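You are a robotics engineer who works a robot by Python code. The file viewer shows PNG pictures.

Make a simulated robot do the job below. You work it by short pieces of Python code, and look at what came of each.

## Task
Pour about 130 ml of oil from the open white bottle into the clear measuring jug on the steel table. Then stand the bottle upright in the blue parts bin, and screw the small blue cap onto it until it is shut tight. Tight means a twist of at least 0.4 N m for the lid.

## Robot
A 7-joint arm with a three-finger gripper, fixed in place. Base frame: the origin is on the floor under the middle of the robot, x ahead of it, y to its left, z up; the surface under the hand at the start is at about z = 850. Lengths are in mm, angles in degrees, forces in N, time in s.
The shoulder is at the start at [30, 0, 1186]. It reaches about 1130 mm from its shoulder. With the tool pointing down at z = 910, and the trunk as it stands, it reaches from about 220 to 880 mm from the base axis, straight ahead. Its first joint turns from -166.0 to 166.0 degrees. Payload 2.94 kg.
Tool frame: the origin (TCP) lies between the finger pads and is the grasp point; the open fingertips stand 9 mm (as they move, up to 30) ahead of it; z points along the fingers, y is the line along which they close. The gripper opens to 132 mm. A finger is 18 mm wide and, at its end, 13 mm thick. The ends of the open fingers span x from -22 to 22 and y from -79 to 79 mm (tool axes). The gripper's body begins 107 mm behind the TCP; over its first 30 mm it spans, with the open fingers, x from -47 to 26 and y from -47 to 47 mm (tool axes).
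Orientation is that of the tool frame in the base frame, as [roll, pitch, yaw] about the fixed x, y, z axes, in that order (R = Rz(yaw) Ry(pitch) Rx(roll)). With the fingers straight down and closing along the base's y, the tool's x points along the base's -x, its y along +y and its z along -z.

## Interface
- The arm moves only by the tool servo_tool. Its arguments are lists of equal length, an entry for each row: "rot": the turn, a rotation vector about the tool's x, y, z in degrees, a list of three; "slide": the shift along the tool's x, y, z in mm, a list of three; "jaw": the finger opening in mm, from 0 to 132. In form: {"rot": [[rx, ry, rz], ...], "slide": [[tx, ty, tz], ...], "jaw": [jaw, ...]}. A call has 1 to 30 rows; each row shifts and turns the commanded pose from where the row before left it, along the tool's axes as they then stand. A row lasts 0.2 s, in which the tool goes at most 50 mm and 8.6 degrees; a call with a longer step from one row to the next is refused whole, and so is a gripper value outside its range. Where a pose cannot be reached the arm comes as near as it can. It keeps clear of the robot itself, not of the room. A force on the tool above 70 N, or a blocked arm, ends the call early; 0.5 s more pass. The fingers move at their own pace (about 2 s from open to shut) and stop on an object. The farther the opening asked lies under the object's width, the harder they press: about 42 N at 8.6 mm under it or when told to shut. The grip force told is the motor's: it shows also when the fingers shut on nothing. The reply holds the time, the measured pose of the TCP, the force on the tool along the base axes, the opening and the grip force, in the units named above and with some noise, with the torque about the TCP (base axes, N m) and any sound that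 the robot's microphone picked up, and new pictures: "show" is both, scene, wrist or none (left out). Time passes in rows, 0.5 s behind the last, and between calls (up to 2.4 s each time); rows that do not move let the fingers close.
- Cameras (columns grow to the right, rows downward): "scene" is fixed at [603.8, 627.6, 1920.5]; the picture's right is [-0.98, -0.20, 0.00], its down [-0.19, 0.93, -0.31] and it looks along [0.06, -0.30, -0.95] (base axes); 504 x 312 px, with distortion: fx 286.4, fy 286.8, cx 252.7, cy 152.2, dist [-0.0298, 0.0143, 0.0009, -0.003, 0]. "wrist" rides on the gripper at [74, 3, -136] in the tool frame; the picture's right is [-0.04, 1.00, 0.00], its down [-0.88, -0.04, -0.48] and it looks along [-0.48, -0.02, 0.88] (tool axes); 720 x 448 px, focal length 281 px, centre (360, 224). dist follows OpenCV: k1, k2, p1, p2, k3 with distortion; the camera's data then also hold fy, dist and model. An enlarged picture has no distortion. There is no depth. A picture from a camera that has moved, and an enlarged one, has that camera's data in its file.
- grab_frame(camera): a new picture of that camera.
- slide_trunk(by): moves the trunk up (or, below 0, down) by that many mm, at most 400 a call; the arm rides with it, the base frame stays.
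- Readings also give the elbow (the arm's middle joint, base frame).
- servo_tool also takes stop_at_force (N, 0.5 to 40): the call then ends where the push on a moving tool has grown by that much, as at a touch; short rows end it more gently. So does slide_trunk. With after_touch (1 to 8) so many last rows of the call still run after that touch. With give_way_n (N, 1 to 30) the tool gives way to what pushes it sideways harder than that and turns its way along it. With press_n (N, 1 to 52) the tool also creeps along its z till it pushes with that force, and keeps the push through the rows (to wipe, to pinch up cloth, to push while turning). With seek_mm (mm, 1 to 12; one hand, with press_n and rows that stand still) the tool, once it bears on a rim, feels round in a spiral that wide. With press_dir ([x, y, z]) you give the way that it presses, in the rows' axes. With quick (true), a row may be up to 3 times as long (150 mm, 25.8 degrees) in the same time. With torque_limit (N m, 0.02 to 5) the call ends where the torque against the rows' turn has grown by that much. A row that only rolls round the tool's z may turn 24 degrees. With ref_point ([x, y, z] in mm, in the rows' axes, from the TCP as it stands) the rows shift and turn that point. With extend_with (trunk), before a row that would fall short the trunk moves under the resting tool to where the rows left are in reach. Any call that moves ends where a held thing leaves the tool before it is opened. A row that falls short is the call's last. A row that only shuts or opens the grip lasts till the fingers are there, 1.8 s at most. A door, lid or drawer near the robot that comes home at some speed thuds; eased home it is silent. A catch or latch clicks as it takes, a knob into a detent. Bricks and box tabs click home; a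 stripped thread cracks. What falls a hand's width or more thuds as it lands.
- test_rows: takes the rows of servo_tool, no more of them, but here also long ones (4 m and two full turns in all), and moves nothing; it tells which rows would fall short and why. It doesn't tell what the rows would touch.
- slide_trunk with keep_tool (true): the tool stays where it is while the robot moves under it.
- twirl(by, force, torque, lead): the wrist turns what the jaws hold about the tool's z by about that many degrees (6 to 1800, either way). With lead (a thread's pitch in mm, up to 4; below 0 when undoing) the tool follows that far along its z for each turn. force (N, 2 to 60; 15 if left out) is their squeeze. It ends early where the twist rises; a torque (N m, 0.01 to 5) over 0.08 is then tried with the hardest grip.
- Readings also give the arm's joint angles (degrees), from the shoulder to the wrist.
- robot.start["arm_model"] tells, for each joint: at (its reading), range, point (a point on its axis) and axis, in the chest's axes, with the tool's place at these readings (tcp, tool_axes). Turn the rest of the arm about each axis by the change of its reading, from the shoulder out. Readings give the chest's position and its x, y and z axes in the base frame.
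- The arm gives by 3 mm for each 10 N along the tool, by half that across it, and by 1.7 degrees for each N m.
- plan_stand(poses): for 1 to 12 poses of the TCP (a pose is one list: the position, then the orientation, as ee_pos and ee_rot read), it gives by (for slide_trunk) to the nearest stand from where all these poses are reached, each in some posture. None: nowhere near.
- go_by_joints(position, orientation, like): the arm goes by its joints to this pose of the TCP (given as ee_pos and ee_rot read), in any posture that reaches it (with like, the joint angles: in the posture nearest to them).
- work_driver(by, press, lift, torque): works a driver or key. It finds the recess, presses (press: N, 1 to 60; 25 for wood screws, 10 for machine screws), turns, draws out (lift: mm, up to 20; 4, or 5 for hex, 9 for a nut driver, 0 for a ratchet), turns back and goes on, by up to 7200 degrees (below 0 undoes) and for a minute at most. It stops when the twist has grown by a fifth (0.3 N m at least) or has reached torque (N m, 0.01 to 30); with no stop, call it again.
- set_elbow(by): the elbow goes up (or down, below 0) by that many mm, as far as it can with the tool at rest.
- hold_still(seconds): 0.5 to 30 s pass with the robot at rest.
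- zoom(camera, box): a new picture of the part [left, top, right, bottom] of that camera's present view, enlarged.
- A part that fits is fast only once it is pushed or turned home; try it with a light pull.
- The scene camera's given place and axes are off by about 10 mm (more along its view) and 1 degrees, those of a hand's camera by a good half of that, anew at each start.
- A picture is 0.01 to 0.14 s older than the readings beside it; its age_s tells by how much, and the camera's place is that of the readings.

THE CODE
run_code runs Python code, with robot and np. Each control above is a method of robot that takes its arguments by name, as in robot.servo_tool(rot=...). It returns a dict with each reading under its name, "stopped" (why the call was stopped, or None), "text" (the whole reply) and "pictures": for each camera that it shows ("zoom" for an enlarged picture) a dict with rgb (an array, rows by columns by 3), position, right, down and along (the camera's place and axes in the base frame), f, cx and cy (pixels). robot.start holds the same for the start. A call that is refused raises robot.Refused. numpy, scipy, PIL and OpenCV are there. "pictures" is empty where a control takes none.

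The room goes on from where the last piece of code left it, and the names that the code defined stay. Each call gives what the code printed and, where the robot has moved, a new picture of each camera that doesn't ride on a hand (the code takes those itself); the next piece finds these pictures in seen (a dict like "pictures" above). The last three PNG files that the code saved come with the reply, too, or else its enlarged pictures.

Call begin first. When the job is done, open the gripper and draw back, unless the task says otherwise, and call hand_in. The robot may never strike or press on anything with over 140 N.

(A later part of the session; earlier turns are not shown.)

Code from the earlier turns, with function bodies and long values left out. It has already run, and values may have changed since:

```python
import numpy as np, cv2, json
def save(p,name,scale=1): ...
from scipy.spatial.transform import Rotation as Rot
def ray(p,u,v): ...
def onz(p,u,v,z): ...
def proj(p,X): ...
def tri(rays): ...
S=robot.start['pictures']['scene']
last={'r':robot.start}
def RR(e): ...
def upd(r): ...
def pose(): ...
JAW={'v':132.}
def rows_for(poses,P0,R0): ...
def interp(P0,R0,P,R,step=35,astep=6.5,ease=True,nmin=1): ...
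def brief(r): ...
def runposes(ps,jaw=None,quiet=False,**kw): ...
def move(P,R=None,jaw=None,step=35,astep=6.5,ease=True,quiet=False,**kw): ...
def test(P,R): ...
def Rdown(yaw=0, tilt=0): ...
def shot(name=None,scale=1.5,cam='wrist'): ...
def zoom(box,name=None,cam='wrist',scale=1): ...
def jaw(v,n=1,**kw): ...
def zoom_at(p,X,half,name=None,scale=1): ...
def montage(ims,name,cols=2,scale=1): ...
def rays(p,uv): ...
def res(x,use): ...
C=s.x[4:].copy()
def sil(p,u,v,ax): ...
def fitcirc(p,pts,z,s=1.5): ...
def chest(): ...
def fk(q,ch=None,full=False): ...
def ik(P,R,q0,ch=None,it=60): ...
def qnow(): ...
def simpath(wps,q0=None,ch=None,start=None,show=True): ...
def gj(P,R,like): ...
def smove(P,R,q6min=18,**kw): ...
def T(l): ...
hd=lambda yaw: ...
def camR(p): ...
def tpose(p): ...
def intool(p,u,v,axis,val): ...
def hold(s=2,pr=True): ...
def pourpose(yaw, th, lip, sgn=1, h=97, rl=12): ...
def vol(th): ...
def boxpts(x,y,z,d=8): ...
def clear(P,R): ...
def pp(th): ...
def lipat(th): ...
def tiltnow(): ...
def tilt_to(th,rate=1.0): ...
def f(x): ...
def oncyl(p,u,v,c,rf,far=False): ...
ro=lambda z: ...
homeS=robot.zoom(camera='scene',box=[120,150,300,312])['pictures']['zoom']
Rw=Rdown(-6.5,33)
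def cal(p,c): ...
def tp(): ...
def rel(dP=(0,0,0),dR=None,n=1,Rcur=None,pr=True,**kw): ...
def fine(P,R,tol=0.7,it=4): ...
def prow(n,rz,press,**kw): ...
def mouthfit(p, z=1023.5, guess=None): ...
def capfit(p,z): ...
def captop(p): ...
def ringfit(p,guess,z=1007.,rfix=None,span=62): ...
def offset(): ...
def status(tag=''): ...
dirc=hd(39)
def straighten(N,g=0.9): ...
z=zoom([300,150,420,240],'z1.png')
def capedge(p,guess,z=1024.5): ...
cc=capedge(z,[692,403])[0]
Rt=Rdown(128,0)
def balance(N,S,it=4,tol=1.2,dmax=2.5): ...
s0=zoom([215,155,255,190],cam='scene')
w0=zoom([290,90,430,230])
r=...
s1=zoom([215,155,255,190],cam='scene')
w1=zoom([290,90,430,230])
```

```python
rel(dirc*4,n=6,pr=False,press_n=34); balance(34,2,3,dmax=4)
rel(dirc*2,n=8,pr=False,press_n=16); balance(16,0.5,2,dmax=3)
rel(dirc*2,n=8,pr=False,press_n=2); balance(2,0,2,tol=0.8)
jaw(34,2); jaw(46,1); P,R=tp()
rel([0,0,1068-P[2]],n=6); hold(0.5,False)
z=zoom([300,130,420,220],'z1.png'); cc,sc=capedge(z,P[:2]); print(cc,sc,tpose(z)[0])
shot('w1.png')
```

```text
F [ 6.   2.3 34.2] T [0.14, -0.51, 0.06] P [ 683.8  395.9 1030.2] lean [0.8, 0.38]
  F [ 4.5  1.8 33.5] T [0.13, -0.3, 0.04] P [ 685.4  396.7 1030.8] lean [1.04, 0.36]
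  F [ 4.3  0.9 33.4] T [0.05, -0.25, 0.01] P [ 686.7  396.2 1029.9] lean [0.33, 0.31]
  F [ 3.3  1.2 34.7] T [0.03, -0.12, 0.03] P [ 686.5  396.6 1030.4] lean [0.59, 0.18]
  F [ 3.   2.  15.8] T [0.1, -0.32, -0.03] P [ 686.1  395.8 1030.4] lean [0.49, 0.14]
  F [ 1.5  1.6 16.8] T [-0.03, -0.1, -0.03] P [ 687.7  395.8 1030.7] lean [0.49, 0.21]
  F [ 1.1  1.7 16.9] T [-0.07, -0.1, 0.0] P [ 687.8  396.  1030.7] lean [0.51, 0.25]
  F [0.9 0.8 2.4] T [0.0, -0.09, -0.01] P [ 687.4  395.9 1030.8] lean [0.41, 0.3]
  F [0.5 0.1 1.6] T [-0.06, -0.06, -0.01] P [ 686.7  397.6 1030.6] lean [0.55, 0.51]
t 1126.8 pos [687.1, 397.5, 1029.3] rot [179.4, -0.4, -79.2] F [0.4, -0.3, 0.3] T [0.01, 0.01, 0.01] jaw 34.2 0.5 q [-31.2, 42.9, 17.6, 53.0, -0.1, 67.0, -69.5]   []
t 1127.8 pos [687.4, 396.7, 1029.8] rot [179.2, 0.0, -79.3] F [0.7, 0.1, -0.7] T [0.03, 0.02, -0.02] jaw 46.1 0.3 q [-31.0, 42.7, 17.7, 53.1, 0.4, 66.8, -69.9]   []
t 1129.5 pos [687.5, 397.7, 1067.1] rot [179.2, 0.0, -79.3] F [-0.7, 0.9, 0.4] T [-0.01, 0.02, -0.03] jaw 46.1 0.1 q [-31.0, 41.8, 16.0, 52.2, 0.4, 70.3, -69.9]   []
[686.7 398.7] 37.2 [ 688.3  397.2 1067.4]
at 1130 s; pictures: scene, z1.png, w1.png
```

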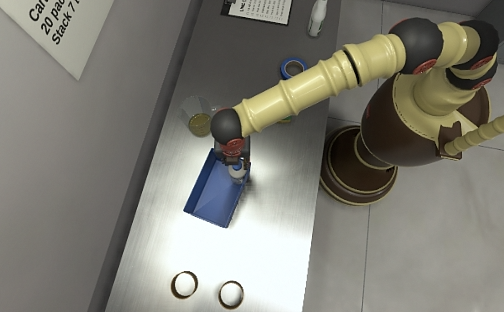

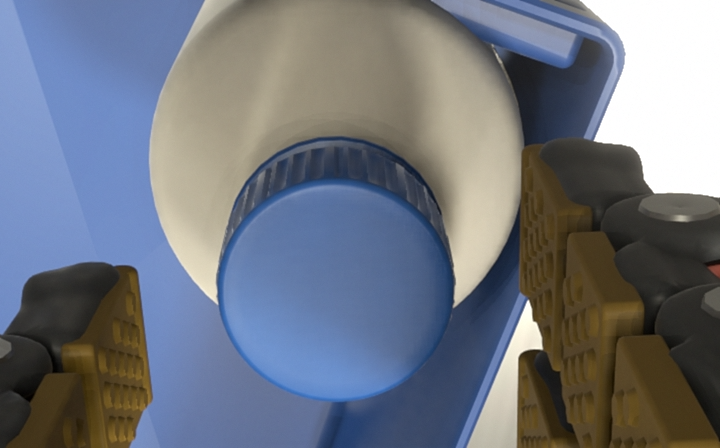

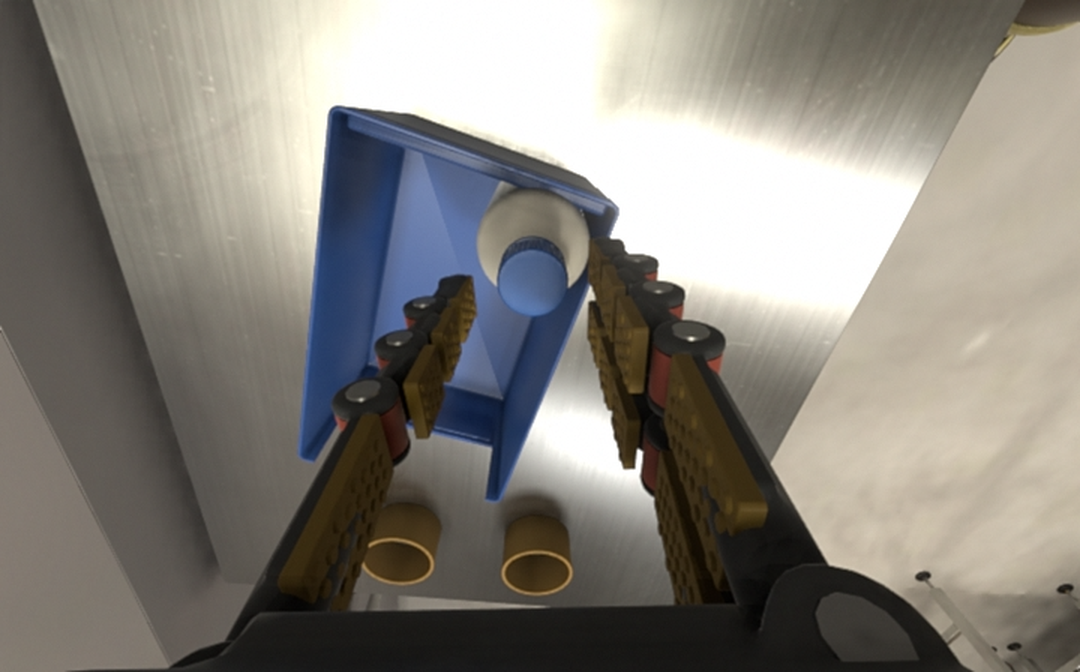

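```python
Rt=Rdown(128,0); dirc=hd(35)
move([cc[0],cc[1],1068],Rt,jaw=21,quiet=True); hold(1,False)
fine([cc[0],cc[1],1062],Rt,tol=0.8)
r=rel([0,0,-12],n=12,stop_at_force=3); hold(0.5); print(tp()[0])
w0=zoom([300,150,420,240])
rel(-dirc*3,n=8,press_n=25); balance(25,3,2)
w1=zoom([300,150,420,240])
rel(-dirc*4,n=8,press_n=52); balance(52,7,3); brief(last['r'])
w2=zoom([300,150,420,240]); montage([w0['rgb'],w1['rgb'],w2['rgb']],'m2.png',3,0.7)
```

```text
fine [ 685.   399.8 1062.4] [-0.12, 0.22, -0.07] tries 3
t 1141.2 pos [684.4, 399.6, 1054.0] rot [179.8, 0.1, -52.1] F [-0.7, 0.0, 0.2] T [0.0, 0.01, 0.02] jaw 21.2 0.0 q [-31.3, 41.3, 16.9, 53.4, 0.1, 68.2, -96.7] STOP: stopped in row 11: the force on the tool changed by as much as was asked; the commanded pose now lies on the row's line, as far along as the tool got []
hold [0.04, 0.09, 0.95] [0.0, -0.01, 0.0] [684.4, 399.6, 1054.0] [179.8, 0.1, -52.1] 21.2 0.1
[ 685.4  398.6 1055. ]
t 1143.5 pos [686.0, 398.7, 1055.2] rot [-179.7, 0.0, -52.1] F [-1.8, -0.9, 23.8] T [-0.07, 0.1, -0.01] jaw 21.2 0.5 q [-31.3, 42.0, 16.8, 52.8, 0.1, 67.9, -96.7]   []
  F [-1.6 -0.8 24.2] T [-0.04, 0.08, 0.03] P [ 685.7  398.  1054.7] lean [-0.18, -0.13]
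  F [ 1.4  0.7 24.3] T [-0.01, -0.05, -0.01] P [ 684.9  398.  1053.7] lean [-0.56, -0.33]
  F [ 1.9  0.4 25.4] T [0.07, -0.1, 0.01] P [ 684.7  398.2 1054.3] lean [-0.42, -0.04]
t 1149.7 pos [683.3, 396.9, 1053.9] rot [-178.6, -0.1, -52.1] F [1.9, 1.2, 51.5] T [0.12, -0.15, -0.01] jaw 22.5 6.1 q [-31.2, 41.3, 17.5, 53.7, 0.1, 66.2, -96.7]   []
  F [ 1.2  1.5 51.6] T [0.14, -0.15, 0.01] P [ 684.5  397.9 1053.3] lean [-1.13, -0.74]
  F [ 3.8  2.  52.2] T [0.23, -0.31, 0.01] P [ 684.9  397.1 1054.7] lean [-1.0, -0.65]
  F [ 5.9  1.9 52.3] T [0.27, -0.36, 0.0] P [ 682.5  396.3 1054.3] lean [-0.78, -0.24]
  F [ 4.6  2.7 51.7] T [0.17, -0.21, -0.01] P [ 683.4  395.1 1054.3] lean [0.09, 0.09]
t 1155.8 pos [683.4, 395.8, 1054.7] rot [179.9, 0.0, -52.1] F [4.2, 2.9, 51.9] T [0.17, -0.21, -0.01] jaw 22.4 5.0 q [-31.2, 42.3, 16.7, 52.7, 0.0, 68.4, -96.8]   []
at 1156 s; pictures: scene, m2.png
```

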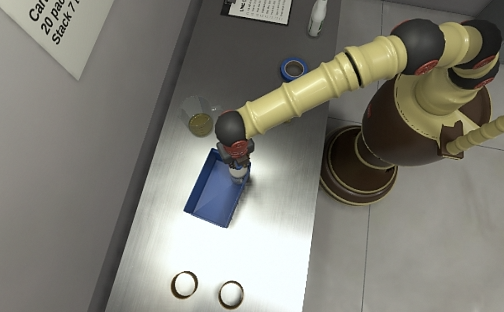

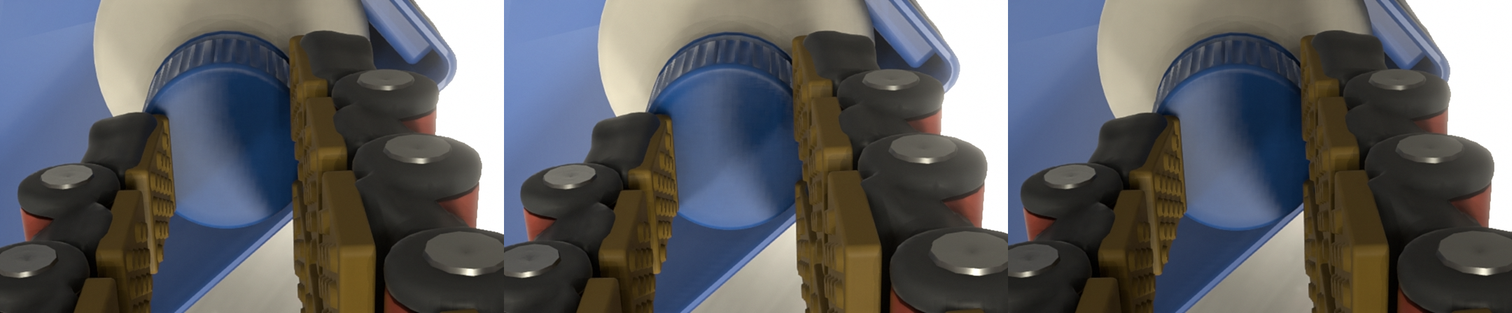

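```python
rel(-dirc*2.5+[0,0,-2.7],n=5); F=hold(1)
s0=zoom([215,155,255,190],cam='scene'); w0=zoom([290,90,430,230])
def trow(n,rz,**kw):
    r=upd(robot.servo_tool(rot=[[0,0,rz]]*n,slide=[[0,0,0]]*n,jaw=[JAW['v']]*n,**kw)); brief(r); return r
if F[2]<66: r=trow(6,2,torque_limit=0.75)
s1=zoom([215,155,255,190],cam='scene'); w1=zoom([290,90,430,230]); print(tpose(w1)[0])
montage([s0['rgb'],s1['rgb']],'m1.png',2,1.3); montage([w0['rgb'],w1['rgb']],'m2.png',2,1)
```

```text
t 1156.9 pos [680.5, 394.5, 1053.7] rot [180.0, -0.1, -52.0] F [6.3, 4.1, 55.5] T [0.25, -0.35, 0.01] jaw 22.4 5.4 q [-31.3, 41.8, 17.0, 53.2, -0.1, 67.8, -96.7]   []
hold [6.03, 4.78, 55.24] [0.26, -0.34, 0.04] [680.3, 394.3, 1053.7] [-179.9, 0.0, -52.0] 22.4 4.8
t 1160.6 pos [680.5, 394.1, 1053.5] rot [-179.7, 0.4, -63.0] F [5.2, 6.2, 55.9] T [0.32, -0.35, 0.46] jaw 22.4 5.3 q [-31.0, 41.6, 17.2, 53.5, 0.5, 67.4, -86.3]   []
[ 680.3  394.7 1054. ]
at 1161 s; pictures: scene, m1.png, m2.png
```

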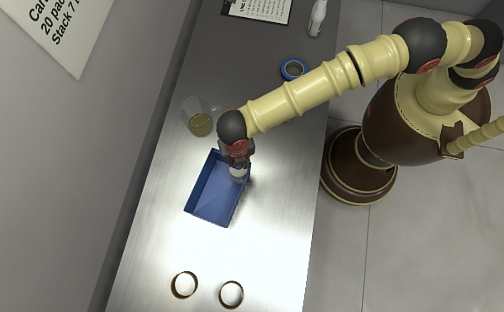

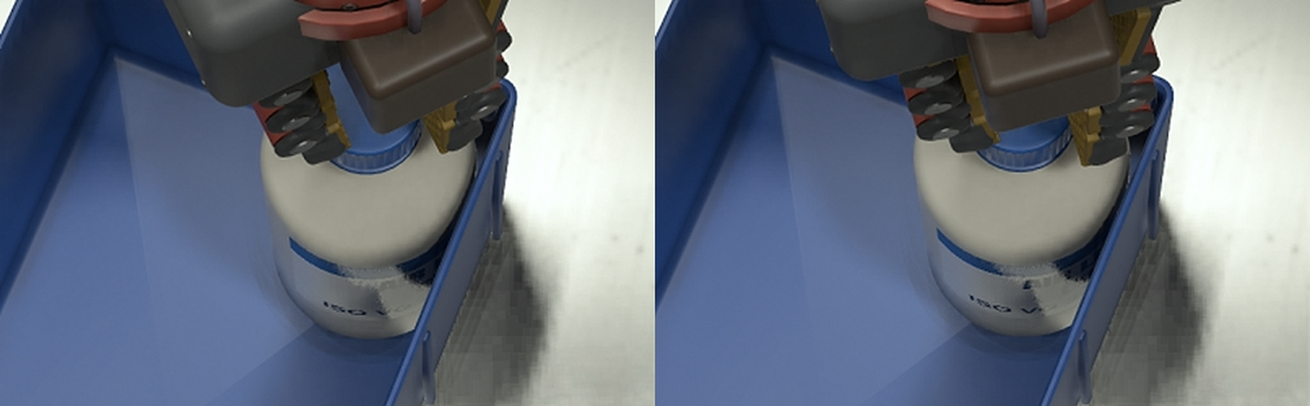

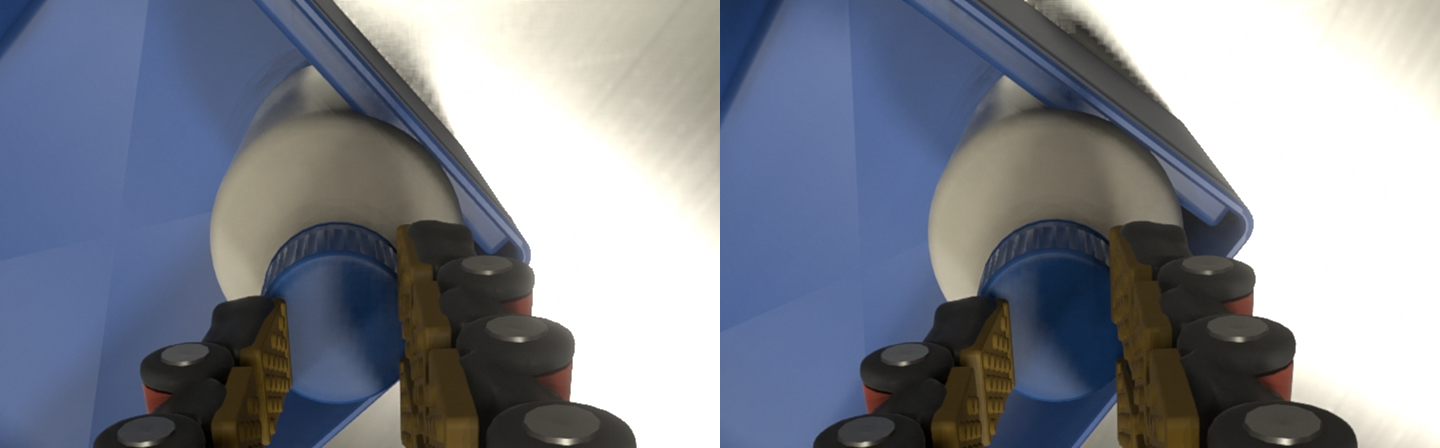

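```python
for i in range(3):
    F=hold(1)
    if F[2]>62: break
    dz=min(3.0,(64-F[2])*0.4); rel(-dirc*dz*0.3+[0,0,-dz],n=4,pr=False)
F=hold(1); P,R=tp(); print(P,np.degrees(R.apply([0,0,-1])[:2]))
s0=zoom([215,155,255,190],cam='scene'); w0=zoom([290,90,430,230])
if F[2]<67:
    for i in range(2):
        r=trow(4,2.5,torque_limit=0.75)
        if r['stopped']: break
s1=zoom([215,155,255,190],cam='scene'); w1=zoom([290,90,430,230]); print(tpose(w1)[0])
montage([s0['rgb'],s1['rgb']],'m1.png',2,1.3); montage([w0['rgb'],w1['rgb']],'m2.png',2,1)
```

```text
hold [5.59, 6.76, 56.07] [0.27, -0.26, 0.18] [680.8, 394.1, 1052.8] [-179.7, 0.5, -63.5] 22.7 7.5
hold [5.79, 6.52, 58.72] [0.27, -0.22, 0.1] [679.3, 394.3, 1054.4] [-179.8, 0.2, -63.7] 22.7 8.0
hold [5.02, 5.88, 60.21] [0.25, -0.2, 0.11] [679.1, 394.1, 1054.3] [-179.8, 0.2, -63.9] 23.1 7.4
hold [5.94, 5.77, 63.36] [0.25, -0.2, 0.08] [680.4, 394.1, 1053.5] [-179.8, 0.2, -64.1] 23.1 8.1
[ 680.1  394.9 1053.6] [-0.1 -0.3]
t 1169.6 pos [680.2, 393.8, 1053.3] rot [-179.7, 0.3, -73.0] F [5.9, 4.1, 63.3] T [0.24, -0.38, 0.5] jaw 22.7 7.1 q [-31.1, 41.6, 17.2, 53.6, 0.3, 67.3, -76.0]   []
t 1170.8 pos [678.8, 394.3, 1051.9] rot [179.9, 0.4, -83.1] F [5.6, 3.4, 63.0] T [0.24, -0.28, 0.4] jaw 23.5 8.9 q [-31.1, 41.8, 17.1, 53.5, 0.4, 67.6, -65.8]   []
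[ 679.9  393.3 1052.9]
at 1171 s; pictures: scene, m1.png, m2.png
```

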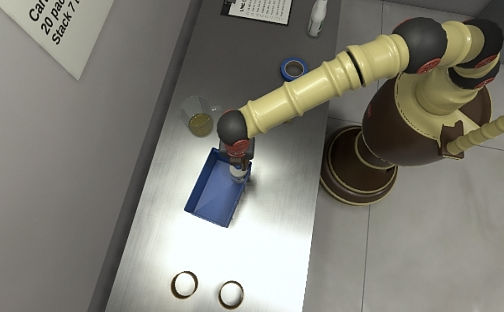

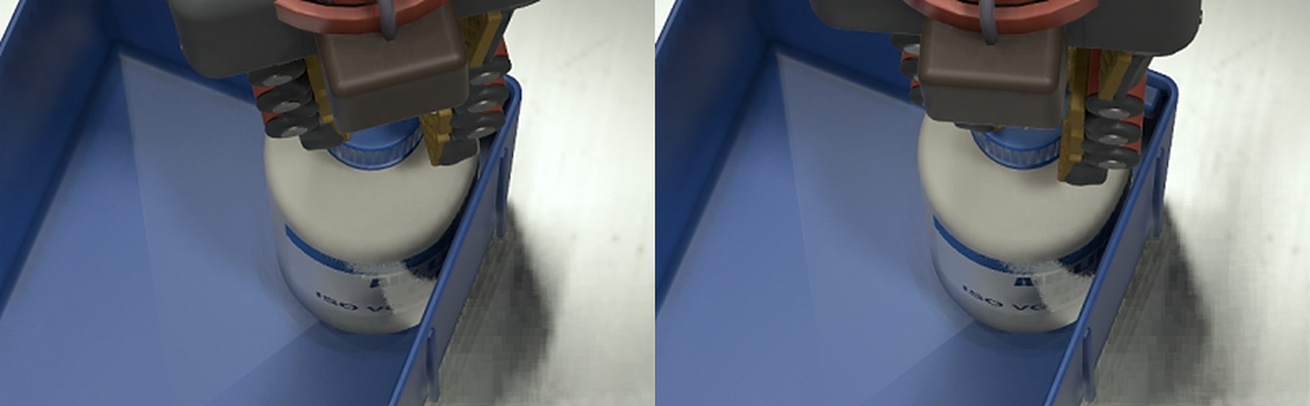

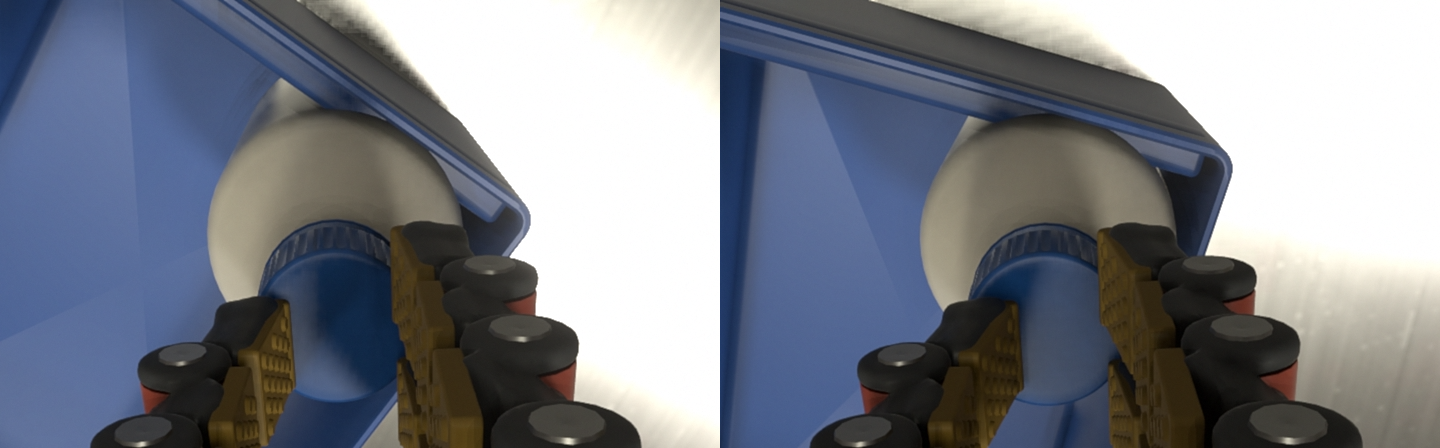

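```python
rel(dirc*4+[0,0,5],n=6); balance(50,2,2,dmax=4)
rel(dirc*3,n=8,pr=False,press_n=30); balance(30,0.5,2,dmax=3)
rel(dirc*3,n=8,pr=False,press_n=12); balance(12,0,2,dmax=3)
rel(dirc*1.5,n=8,pr=False,press_n=2); hold(0.5)
rel([0,0,30],n=8); hold(0.5,False)
P,R=tp(); move([P[0]-20,P[1]-15,1110],Rdown(60,0),jaw=100); hold(0.5,False)
a=shot('w1.png',1.5); BN5=a
```

```text
t 1172.2 pos [681.1, 393.6, 1052.0] rot [179.8, 0.3, -83.8] F [4.7, 2.1, 56.0] T [0.26, -0.22, 0.14] jaw 22.7 6.9 q [-31.0, 42.2, 16.9, 53.0, 0.4, 68.0, -65.4]   []
  F [ 4.1  2.3 55.4] T [0.26, -0.27, 0.12] P [ 682.8  393.7 1053.7] lean [0.2, -0.2]
  F [ 3.3  2.  50.4] T [0.16, -0.2, 0.08] P [ 682.2  393.6 1052.8] lean [0.52, -0.16]
  F [ 0.6  4.1 50.2] T [0.23, -0.09, 0.02] P [ 681.5  395.5 1052.6] lean [0.18, -0.03]
  F [ 1.6  3.2 30.2] T [0.13, -0.11, 0.03] P [ 681.5  396.7 1053.6] lean [0.82, 0.5]
  F [-0.5  2.3 29.5] T [0.1, 0.0, 0.01] P [ 682.4  397.  1052.8] lean [0.56, 0.45]
  F [-0.8  0.8 29.6] T [0.07, 0.01, -0.02] P [ 682.1  398.  1053.3] lean [0.13, 0.48]
  F [ 0.6  0.3 11.8] T [0.01, -0.07, -0.02] P [ 682.5  397.3 1053.6] lean [0.7, 0.86]
t 1187.0 pos [682.8, 399.0, 1055.7] rot [179.0, -1.0, -84.0] F [0.0, -0.3, 0.6] T [0.04, -0.01, -0.02] jaw 21.1 0.0 q [-31.5, 42.1, 16.3, 52.8, -0.4, 69.8, -64.4] STOP: stopped in row 8: the held thing left the tool; the commanded pose is now the measured one []
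hold [0.15, -0.25, 0.96] [0.03, 0.01, -0.02] [682.7, 398.9, 1055.7] [179.0, -1.0, -84.0] 21.1 0.0
t 1189.5 pos [682.2, 398.5, 1084.9] rot [178.9, -1.0, -84.0] F [-0.8, 0.4, 0.3] T [-0.02, 0.03, -0.03] jaw 21.1 0.0 q [-31.5, 41.2, 15.0, 52.2, -0.4, 72.6, -64.5]   []
t 1192.2 pos [663.3, 382.6, 1111.0] rot [-180.0, 0.1, -119.9] F [0.6, -1.2, 0.0] T [0.01, 0.01, 0.0] jaw 100.3 0.1 q [-31.0, 34.5, 17.0, 58.1, 0.1, 70.0, -29.1]   []
at 1193 s; pictures: scene, w1.png
```

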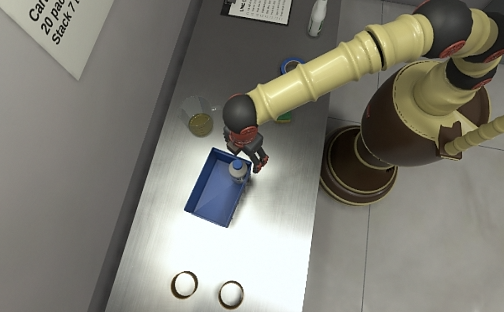

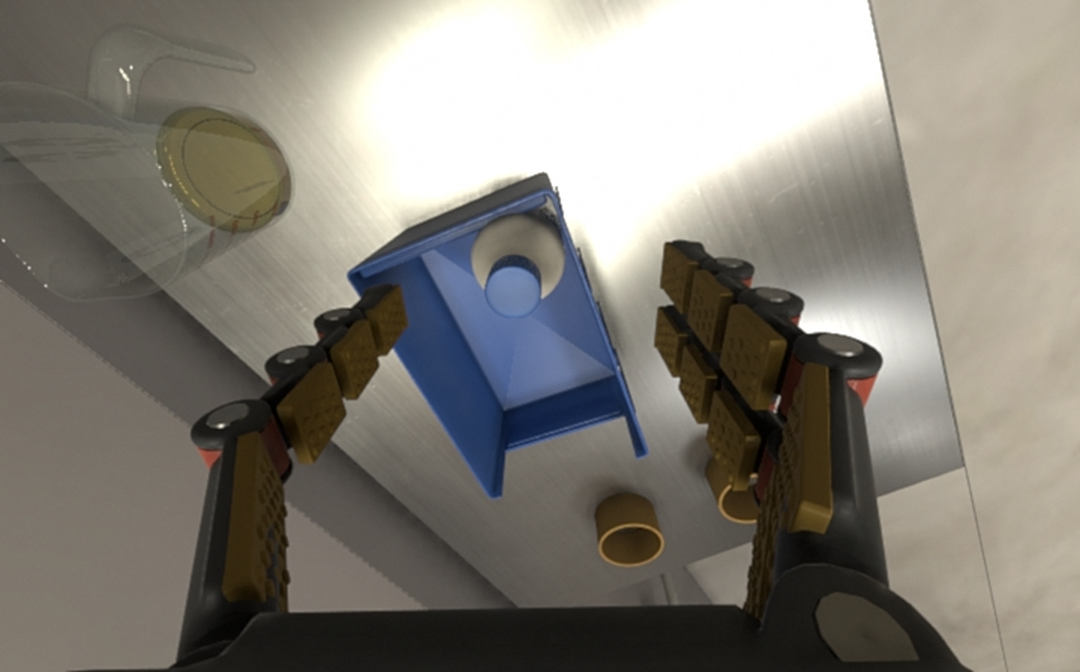

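```python
c5=cal(BN5,C)
for n,(u,v) in {'nr':(553,187),'fr':(347,273),'fl':(497,498)}.items(): print(n,onz(c5,u/1.5,v/1.5,976))
smove([560,330,1130],Rdown(30,10),jaw=110)
r=upd(robot.slide_trunk(by=-140)); brief(r); print(chest()[0])
Q=simpath([([580,340,990],Rdown(30,32))])
smove([580,340,990],Rdown(30,32),q6min=15); hold(1,False)
a=shot('w1.png'); zs=zoom_at(a,[683,398,1010],38,'z1.png',1.5)
```

```text
nr [638.9 366.2 976. ]
fr [784.8 339.9 976. ]
fl [822.6 570.7 976. ]
t 1194.6 pos [559.5, 329.9, 1127.3] rot [179.9, 9.9, -150.1] F [1.0, 0.2, 0.6] T [0.0, 0.01, 0.0] jaw 109.9 0.1 q [-32.0, 8.0, 27.6, 85.2, -0.5, 48.9, 2.4]   []
t 1196.8 pos [558.8, 328.9, 989.7] rot [179.9, 10.0, -150.1] F [-0.1, -1.0, 0.6] T [0.01, -0.01, -0.02] jaw 109.9 0.1 q [-32.0, 7.6, 28.0, 85.0, -0.4, 49.0, 2.3]   []
[   3.8    3.  1050.9]
[580. 340. 990.] q [-32.1  -1.2  35.2  94.   -3.1  20.2   4.7] err 0.0 min|q6| 20 maxstep 4 margin 53
t 1198.3 pos [579.9, 339.7, 988.8] rot [-179.9, 31.8, -150.3] F [0.3, -0.3, -0.9] T [-0.05, -0.03, 0.0] jaw 109.9 0.1 q [-32.3, -2.2, 35.3, 94.9, -4.0, 20.1, 6.1]   []
at 1199 s; pictures: scene, w1.png, z1.png
```

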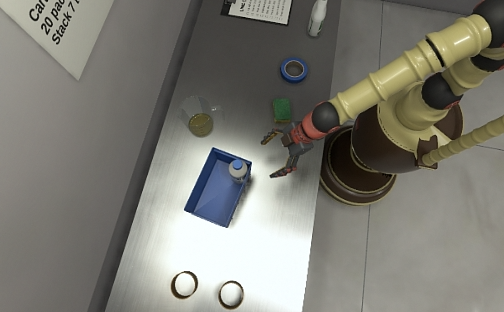

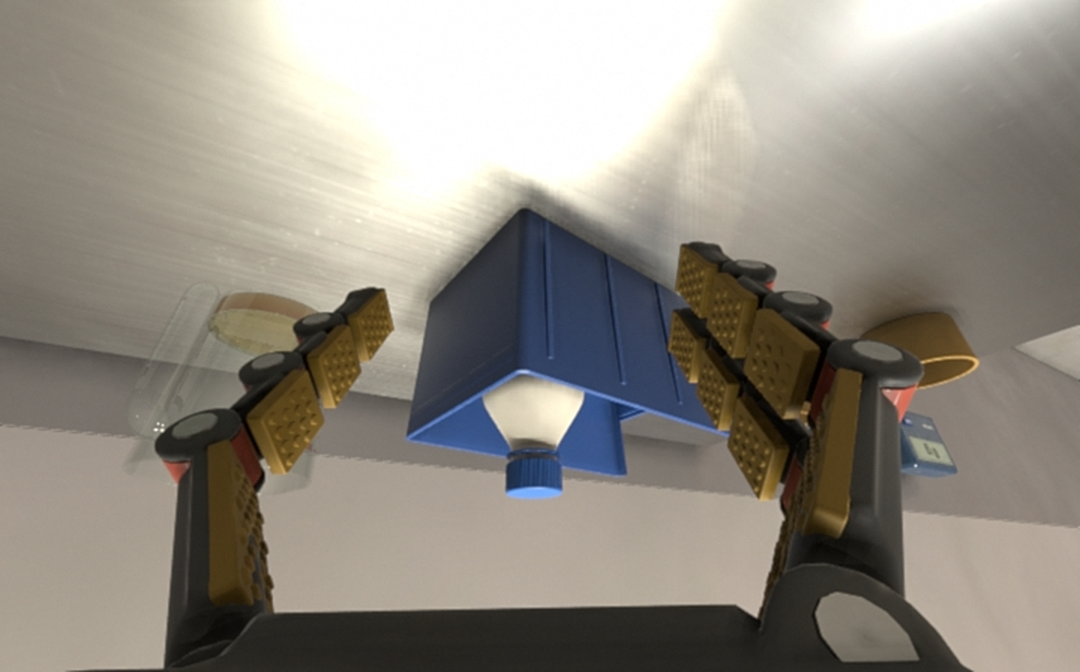

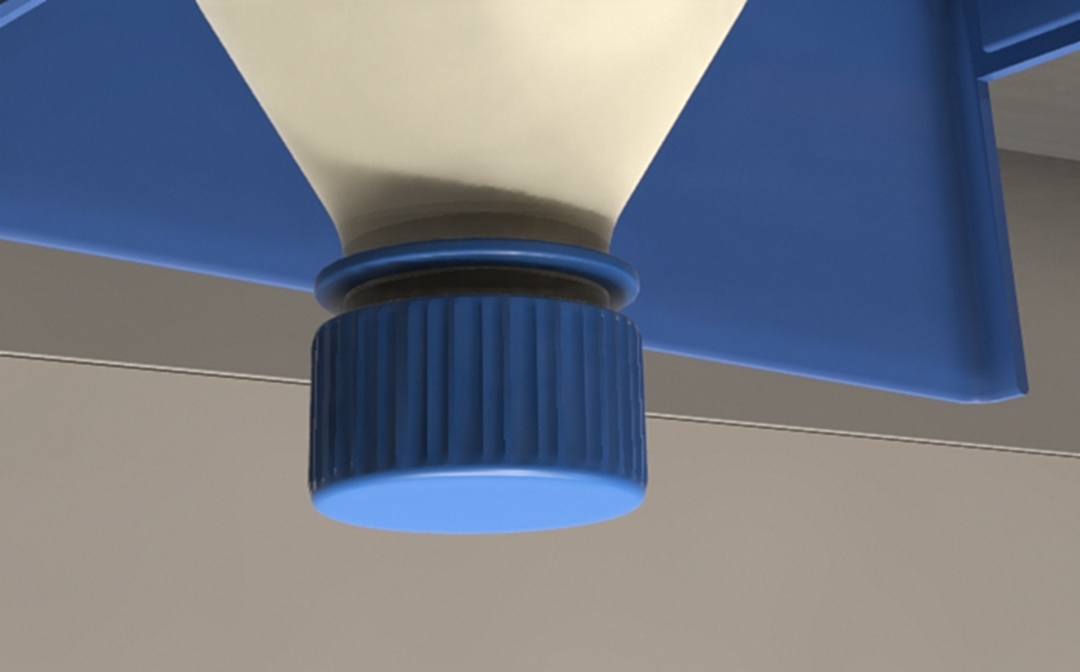

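```python
smove([560,330,1000],Rdown(30,5),quiet=True)
r=upd(robot.slide_trunk(by=140)); brief(r)
Rt=Rdown(30,0)
smove([683,398,1075],Rt,jaw=48); hold(0.5,False)
z=zoom([300,130,420,220]); cc,sc=capedge(z,[683,398]); print(cc,sc)
move([cc[0],cc[1],1048],Rt,step=8,quiet=True,stop_at_force=4); fine([cc[0],cc[1],1044],Rt,tol=1.2)
jaw(35,1); jaw(24,3); hold(1)
ex=hd(-10);ey=hd(80); tg=np.array([638.9,366.2,0])+ex*62+ey*95; d=tg-np.r_[cc,0]; print(tg,d)
r=rel(d,n=20,press_n=1.5); hold(1); a=shot('w1.png')
```

```text
t 1203.4 pos [560.4, 331.9, 1138.4] rot [-179.9, 5.2, -149.6] F [-0.4, -0.1, 0.3] T [-0.01, -0.01, -0.02] jaw 109.9 0.0 q [-32.0, 11.2, 25.1, 81.4, -0.2, 56.9, 1.8]   []
t 1205.3 pos [680.6, 396.8, 1076.7] rot [179.6, 0.1, -150.0] F [0.7, -0.6, -0.6] T [0.0, 0.03, 0.01] jaw 48.3 0.1 q [-31.2, 39.6, 16.3, 54.1, 0.4, 69.6, 1.0]   []
[685.2 396.1] 39.4
fine [ 684.7  396.3 1042.1] [0.18, 0.32, 0.07] tries 3
t 1213.8 pos [685.1, 395.6, 1042.0] rot [179.7, -0.3, -149.9] F [-0.2, -0.8, -0.5] T [-0.02, 0.02, 0.02] jaw 35.7 0.1 q [-31.0, 41.3, 17.4, 54.2, 0.3, 67.0, 0.9]   []
t 1215.2 pos [685.5, 395.6, 1042.0] rot [180.0, 0.0, -150.1] F [-0.1, -0.8, 0.3] T [0.01, -0.04, -0.01] jaw 30.9 24.6 q [-31.1, 40.9, 17.6, 54.5, 0.1, 66.4, 1.0]   []
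hold [0.16, -0.02, 0.38] [0.03, -0.05, -0.03] [685.5, 395.6, 1042.0] [180.0, 0.0, -150.1] 30.9 24.5
[716.5 449.    0. ] [31.3 52.9  0. ]
t 1220.6 pos [716.1, 449.1, 1042.1] rot [-179.9, -0.1, -150.1] F [-1.0, -0.9, 2.6] T [-0.04, 0.06, -0.04] jaw 30.9 24.7 q [-33.1, 54.3, 10.0, 40.2, 0.1, 75.1, 3.1]   []
hold [-0.37, -0.6, 2.78] [-0.01, 0.02, 0.03] [716.1, 448.8, 1042.1] [180.0, -0.1, -150.1] 30.9 24.9
at 1222 s; pictures: scene, w1.png
```

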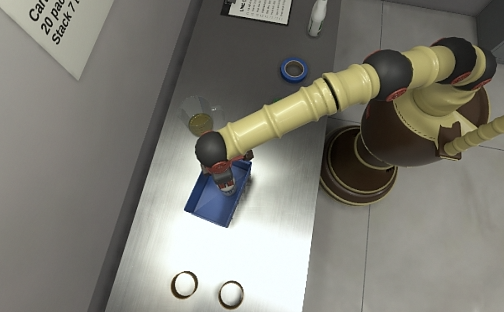

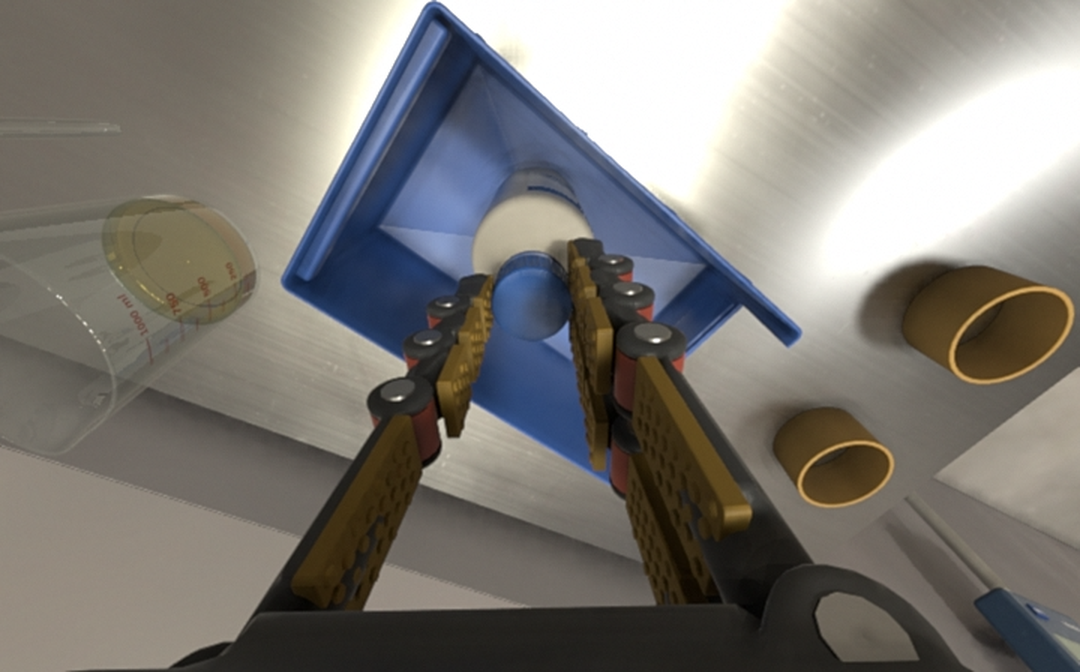

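```python
c6=cal(a,C); NR=onz(c6,431/1.5,0/1.5,976); FR=onz(c6,281/1.5,284/1.5,976); ang=np.degrees(np.arctan2(*(FR-NR)[[1,0]])); print(NR,FR,ang)
rel([0,0,0.7],n=1,pr=False); jaw(35,2); jaw(50,1)
rel([0,0,45],n=6)
ex=hd(ang);ey=hd(ang+90)
Rw2=Rdown(ang,33); GW2=NR+ex*65+ey*2; GW2[2]=968; print(GW2)
smove([680,380,1100],Rdown(10,15),step=20)
smove(GW2-ex*40+[0,0,85],Rw2,step=20); hold(0.5,False)
a=shot('w1.png')
```

```text
[642.5 368.  976. ] [786.3 341.2 976. ] -10.544170061121706
t 1223.9 pos [716.1, 448.7, 1041.8] rot [-179.9, -0.1, -150.1] F [-0.9, -0.1, 0.5] T [0.0, -0.02, 0.01] jaw 35.1 0.0 q [-33.1, 54.0, 10.2, 40.5, 0.1, 74.9, 3.1]   []
t 1225.1 pos [716.1, 448.8, 1041.7] rot [180.0, -0.2, -150.0] F [0.1, -0.3, 0.5] T [0.01, 0.02, 0.0] jaw 49.7 0.0 q [-33.1, 54.2, 10.1, 40.3, 0.0, 75.1, 3.1]   []
t 1226.8 pos [717.6, 448.3, 1087.3] rot [180.0, -0.2, -150.0] F [-0.1, 0.4, 1.0] T [-0.03, 0.02, 0.02] jaw 49.7 0.1 q [-33.1, 53.8, 7.6, 38.5, 0.0, 79.8, 3.1]   []
[706.7 358.  968. ]
t 1228.4 pos [677.7, 380.0, 1099.9] rot [-179.9, 15.1, -170.1] F [-0.1, 0.1, -1.0] T [-0.01, 0.02, 0.0] jaw 49.7 0.0 q [-32.4, 25.1, 23.5, 67.7, -7.6, 49.7, 26.9]   []
t 1230.3 pos [666.7, 366.8, 1053.0] rot [179.7, 33.0, 169.3] F [0.1, 0.3, -0.4] T [-0.02, 0.01, -0.04] jaw 49.7 0.0 q [-38.5, 17.0, 36.7, 74.0, -43.0, 36.8, 80.8]   []
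at 1231 s; pictures: scene, w1.png
```

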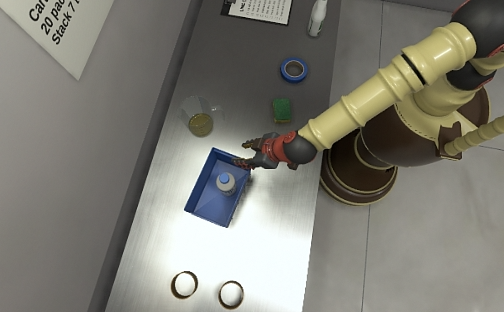

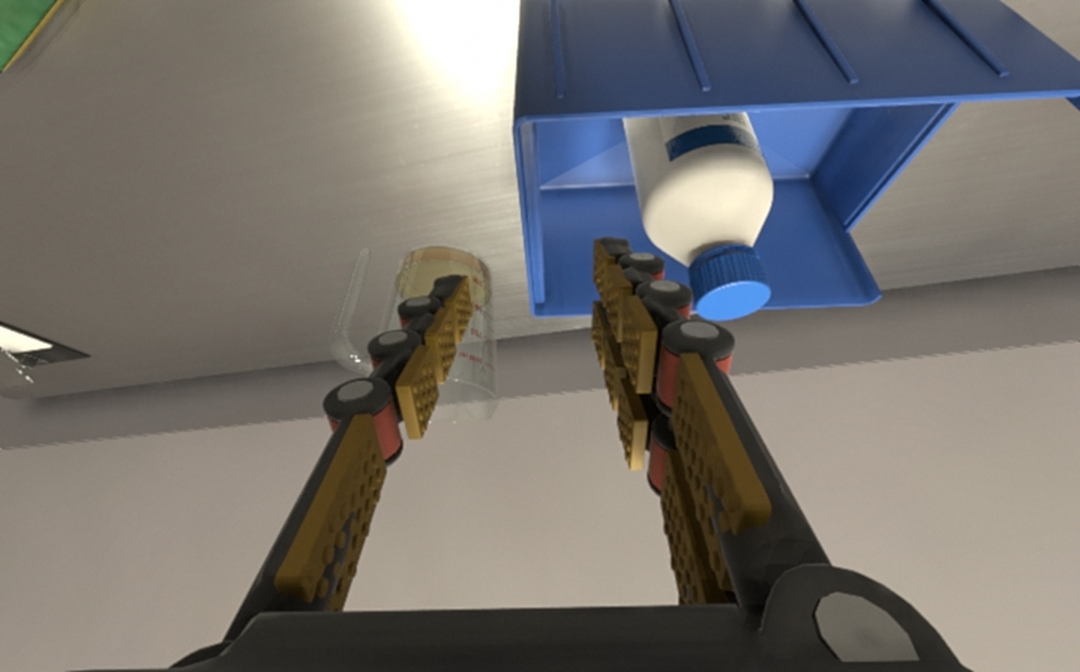

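```python
smove(GW2-ex*12+[0,0,45],Rw2,step=15,jaw=40)
r=move(GW2,Rw2,step=8,stop_at_force=3)
jaw(14,1); jaw(0,2); hold(1)
a=shot('w1.png'); print(tpose(a)[0])
Ph=np.array([858.2,453.6,pose()[0][2]+0.5]); Rh=Rot.from_euler('z',-6.5-ang,degrees=True)*pose()[1]
mid=(pose()[0]+Ph)/2
r=smove(mid,Rot.from_euler('z',(-6.5-ang)/2,degrees=True)*pose()[1],step=6,stop_at_force=10); hold(1)
if not r['stopped']: r=smove(Ph,Rh,step=6,stop_at_force=10); hold(1)
a=shot('w2.png'); print(tpose(a)[0])
```

```text
t 1232.5 pos [693.4, 358.3, 1010.8] rot [179.8, 33.0, 169.4] F [-0.2, -0.2, 0.4] T [0.01, 0.04, 0.01] jaw 39.5 0.1 q [-36.4, 21.9, 37.6, 70.6, -44.8, 34.1, 81.4]   []
t 1235.1 pos [709.1, 359.1, 970.4] rot [-179.4, 33.0, 169.2] F [0.2, -0.8, 0.0] T [-0.06, -0.01, 0.0] jaw 39.5 0.0 q [-35.9, 26.5, 38.7, 66.9, -47.3, 33.2, 84.0]   []
t 1236.1 pos [709.1, 359.0, 970.6] rot [-179.3, 32.9, 169.4] F [0.1, 0.2, 0.1] T [0.0, 0.01, -0.04] jaw 13.5 0.2 q [-35.9, 26.6, 38.6, 66.9, -47.2, 33.3, 83.8]   []
t 1237.5 pos [708.8, 358.7, 970.4] rot [179.5, 32.7, 168.9] F [-0.5, -0.3, -0.3] T [0.41, 0.19, 0.14] jaw 3.1 39.2 q [-35.6, 26.2, 38.8, 67.3, -46.7, 32.1, 83.6]   []
hold [-0.45, -0.6, -0.01] [0.35, -0.39, -0.1] [708.9, 358.7, 970.4] [179.5, 32.7, 168.9] 3.1 38.9
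[709.8 359.7 970.2]
t 1242.8 pos [783.0, 404.9, 970.5] rot [179.4, 32.6, 170.9] F [0.8, -0.2, -0.2] T [0.36, 0.13, -0.21] jaw 3.1 39.2 q [-34.9, 40.7, 28.9, 54.5, -37.8, 36.7, 70.9]   []
hold [-0.15, -0.39, 0.07] [0.31, 0.05, 0.11] [782.6, 404.8, 970.5] [179.5, 32.6, 170.8] 3.1 39.5
t 1248.0 pos [860.6, 454.9, 969.6] rot [179.5, 32.6, 173.1] F [-1.0, -1.0, 1.3] T [0.42, -0.11, 0.04] jaw 3.1 38.9 q [-34.4, 60.8, 14.8, 35.7, -29.1, 46.0, 57.5]   []
hold [-0.76, -1.29, 1.04] [0.4, -0.01, 0.04] [860.6, 455.1, 969.6] [179.5, 32.6, 173.1] 3.1 39.4
[859.5 454.6 970.7]
at 1249 s; pictures: scene, w1.png, w2.png
```

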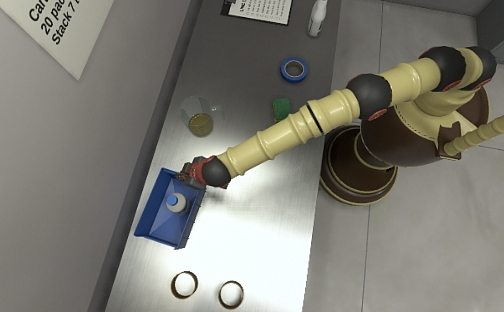

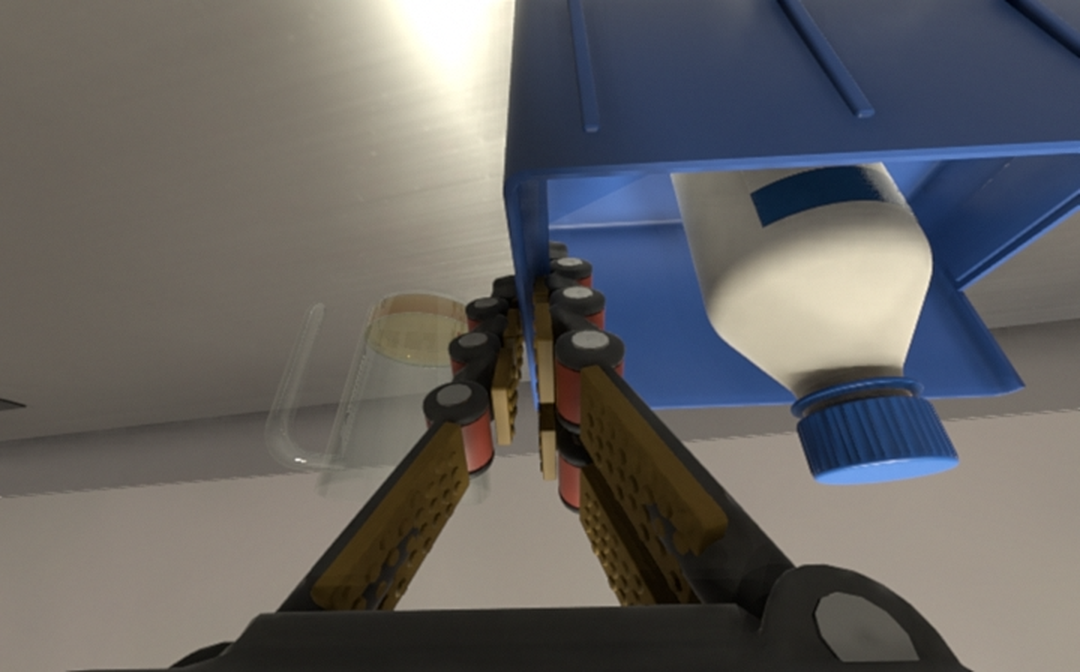

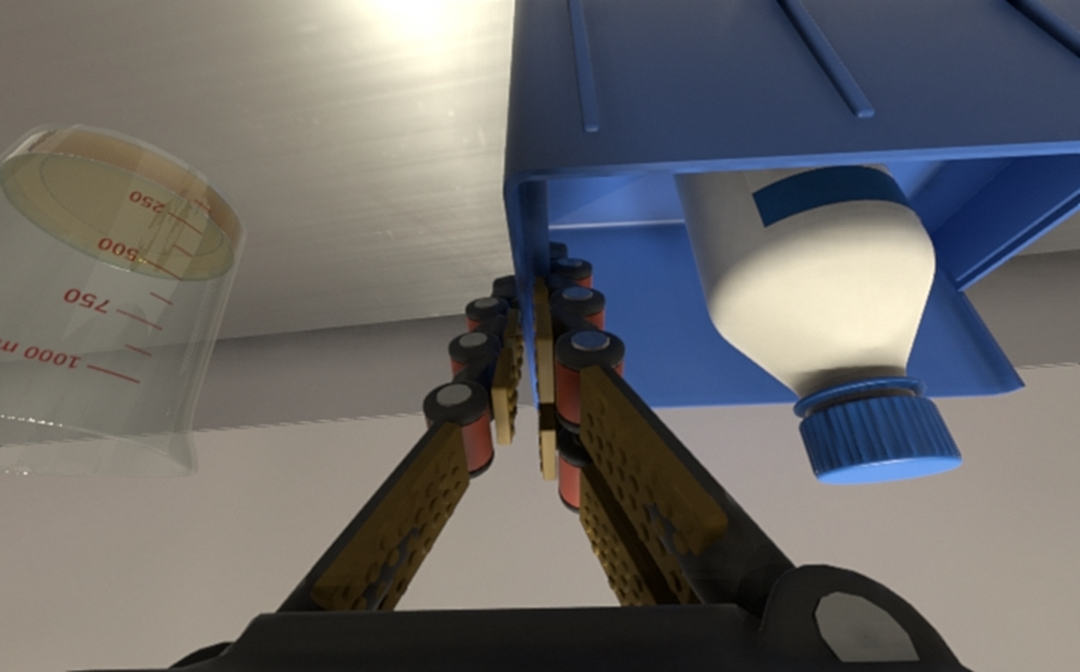

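```python
jaw(14,1); jaw(40,1)
smove(pose()[0]+[-25,3,90],Rw,step=15)
smove([700,400,1160],Rdown(5,18),step=25)
smove([600,215,1280],Rdown(0,0),jaw=132); hold(2)
a=shot('w1.png',1.5)
Sn=robot.grab_frame(camera='scene')['pictures']['scene']
zb=zoom([120,150,300,312],cam='scene'); zj=zoom([150,85,250,155],cam='scene')
montage([S['rgb'],Sn['rgb'],homeS['rgb'],zb['rgb']],'m1.png',2,1.4); save(zj,'z1.png',2)
```

```text
t 1249.9 pos [859.8, 455.8, 969.4] rot [-179.9, 32.9, 173.4] F [0.4, -0.1, 0.3] T [0.02, -0.01, -0.02] jaw 14.1 0.1 q [-34.5, 61.2, 14.6, 35.4, -29.5, 46.6, 57.6]   []
t 1250.9 pos [860.3, 455.3, 969.3] rot [-179.8, 32.8, 173.5] F [0.1, -1.4, -0.3] T [0.04, 0.01, 0.01] jaw 39.9 0.1 q [-34.5, 61.3, 14.5, 35.3, -29.4, 46.7, 57.4]   []
t 1253.2 pos [833.6, 456.8, 1059.1] rot [-179.9, 33.0, 173.4] F [0.0, -1.2, 0.1] T [0.0, 0.01, -0.02] jaw 39.9 0.1 q [-35.7, 51.1, 15.7, 41.4, -29.0, 49.5, 57.2]   []
t 1255.7 pos [699.0, 399.6, 1160.1] rot [180.0, 18.4, -175.0] F [-0.4, -0.7, -0.4] T [-0.05, -0.01, 0.0] jaw 39.9 0.1 q [-33.9, 26.7, 19.3, 63.0, -10.6, 54.8, 33.8]   []
t 1257.9 pos [601.2, 217.3, 1278.5] rot [180.0, -0.2, 179.9] F [-0.1, 0.5, 0.2] T [-0.03, 0.02, 0.02] jaw 132.0 0.1 q [-20.7, 12.5, 15.7, 72.4, 0.1, 79.3, 20.7]   []
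hold [0.06, -0.25, 0.07] [0.01, -0.02, 0.01] [600.9, 217.1, 1278.9] [-179.9, -0.2, 179.9] 132.0 0.0
at 1260 s; pictures: scene, w1.png, m1.png, z1.png
```

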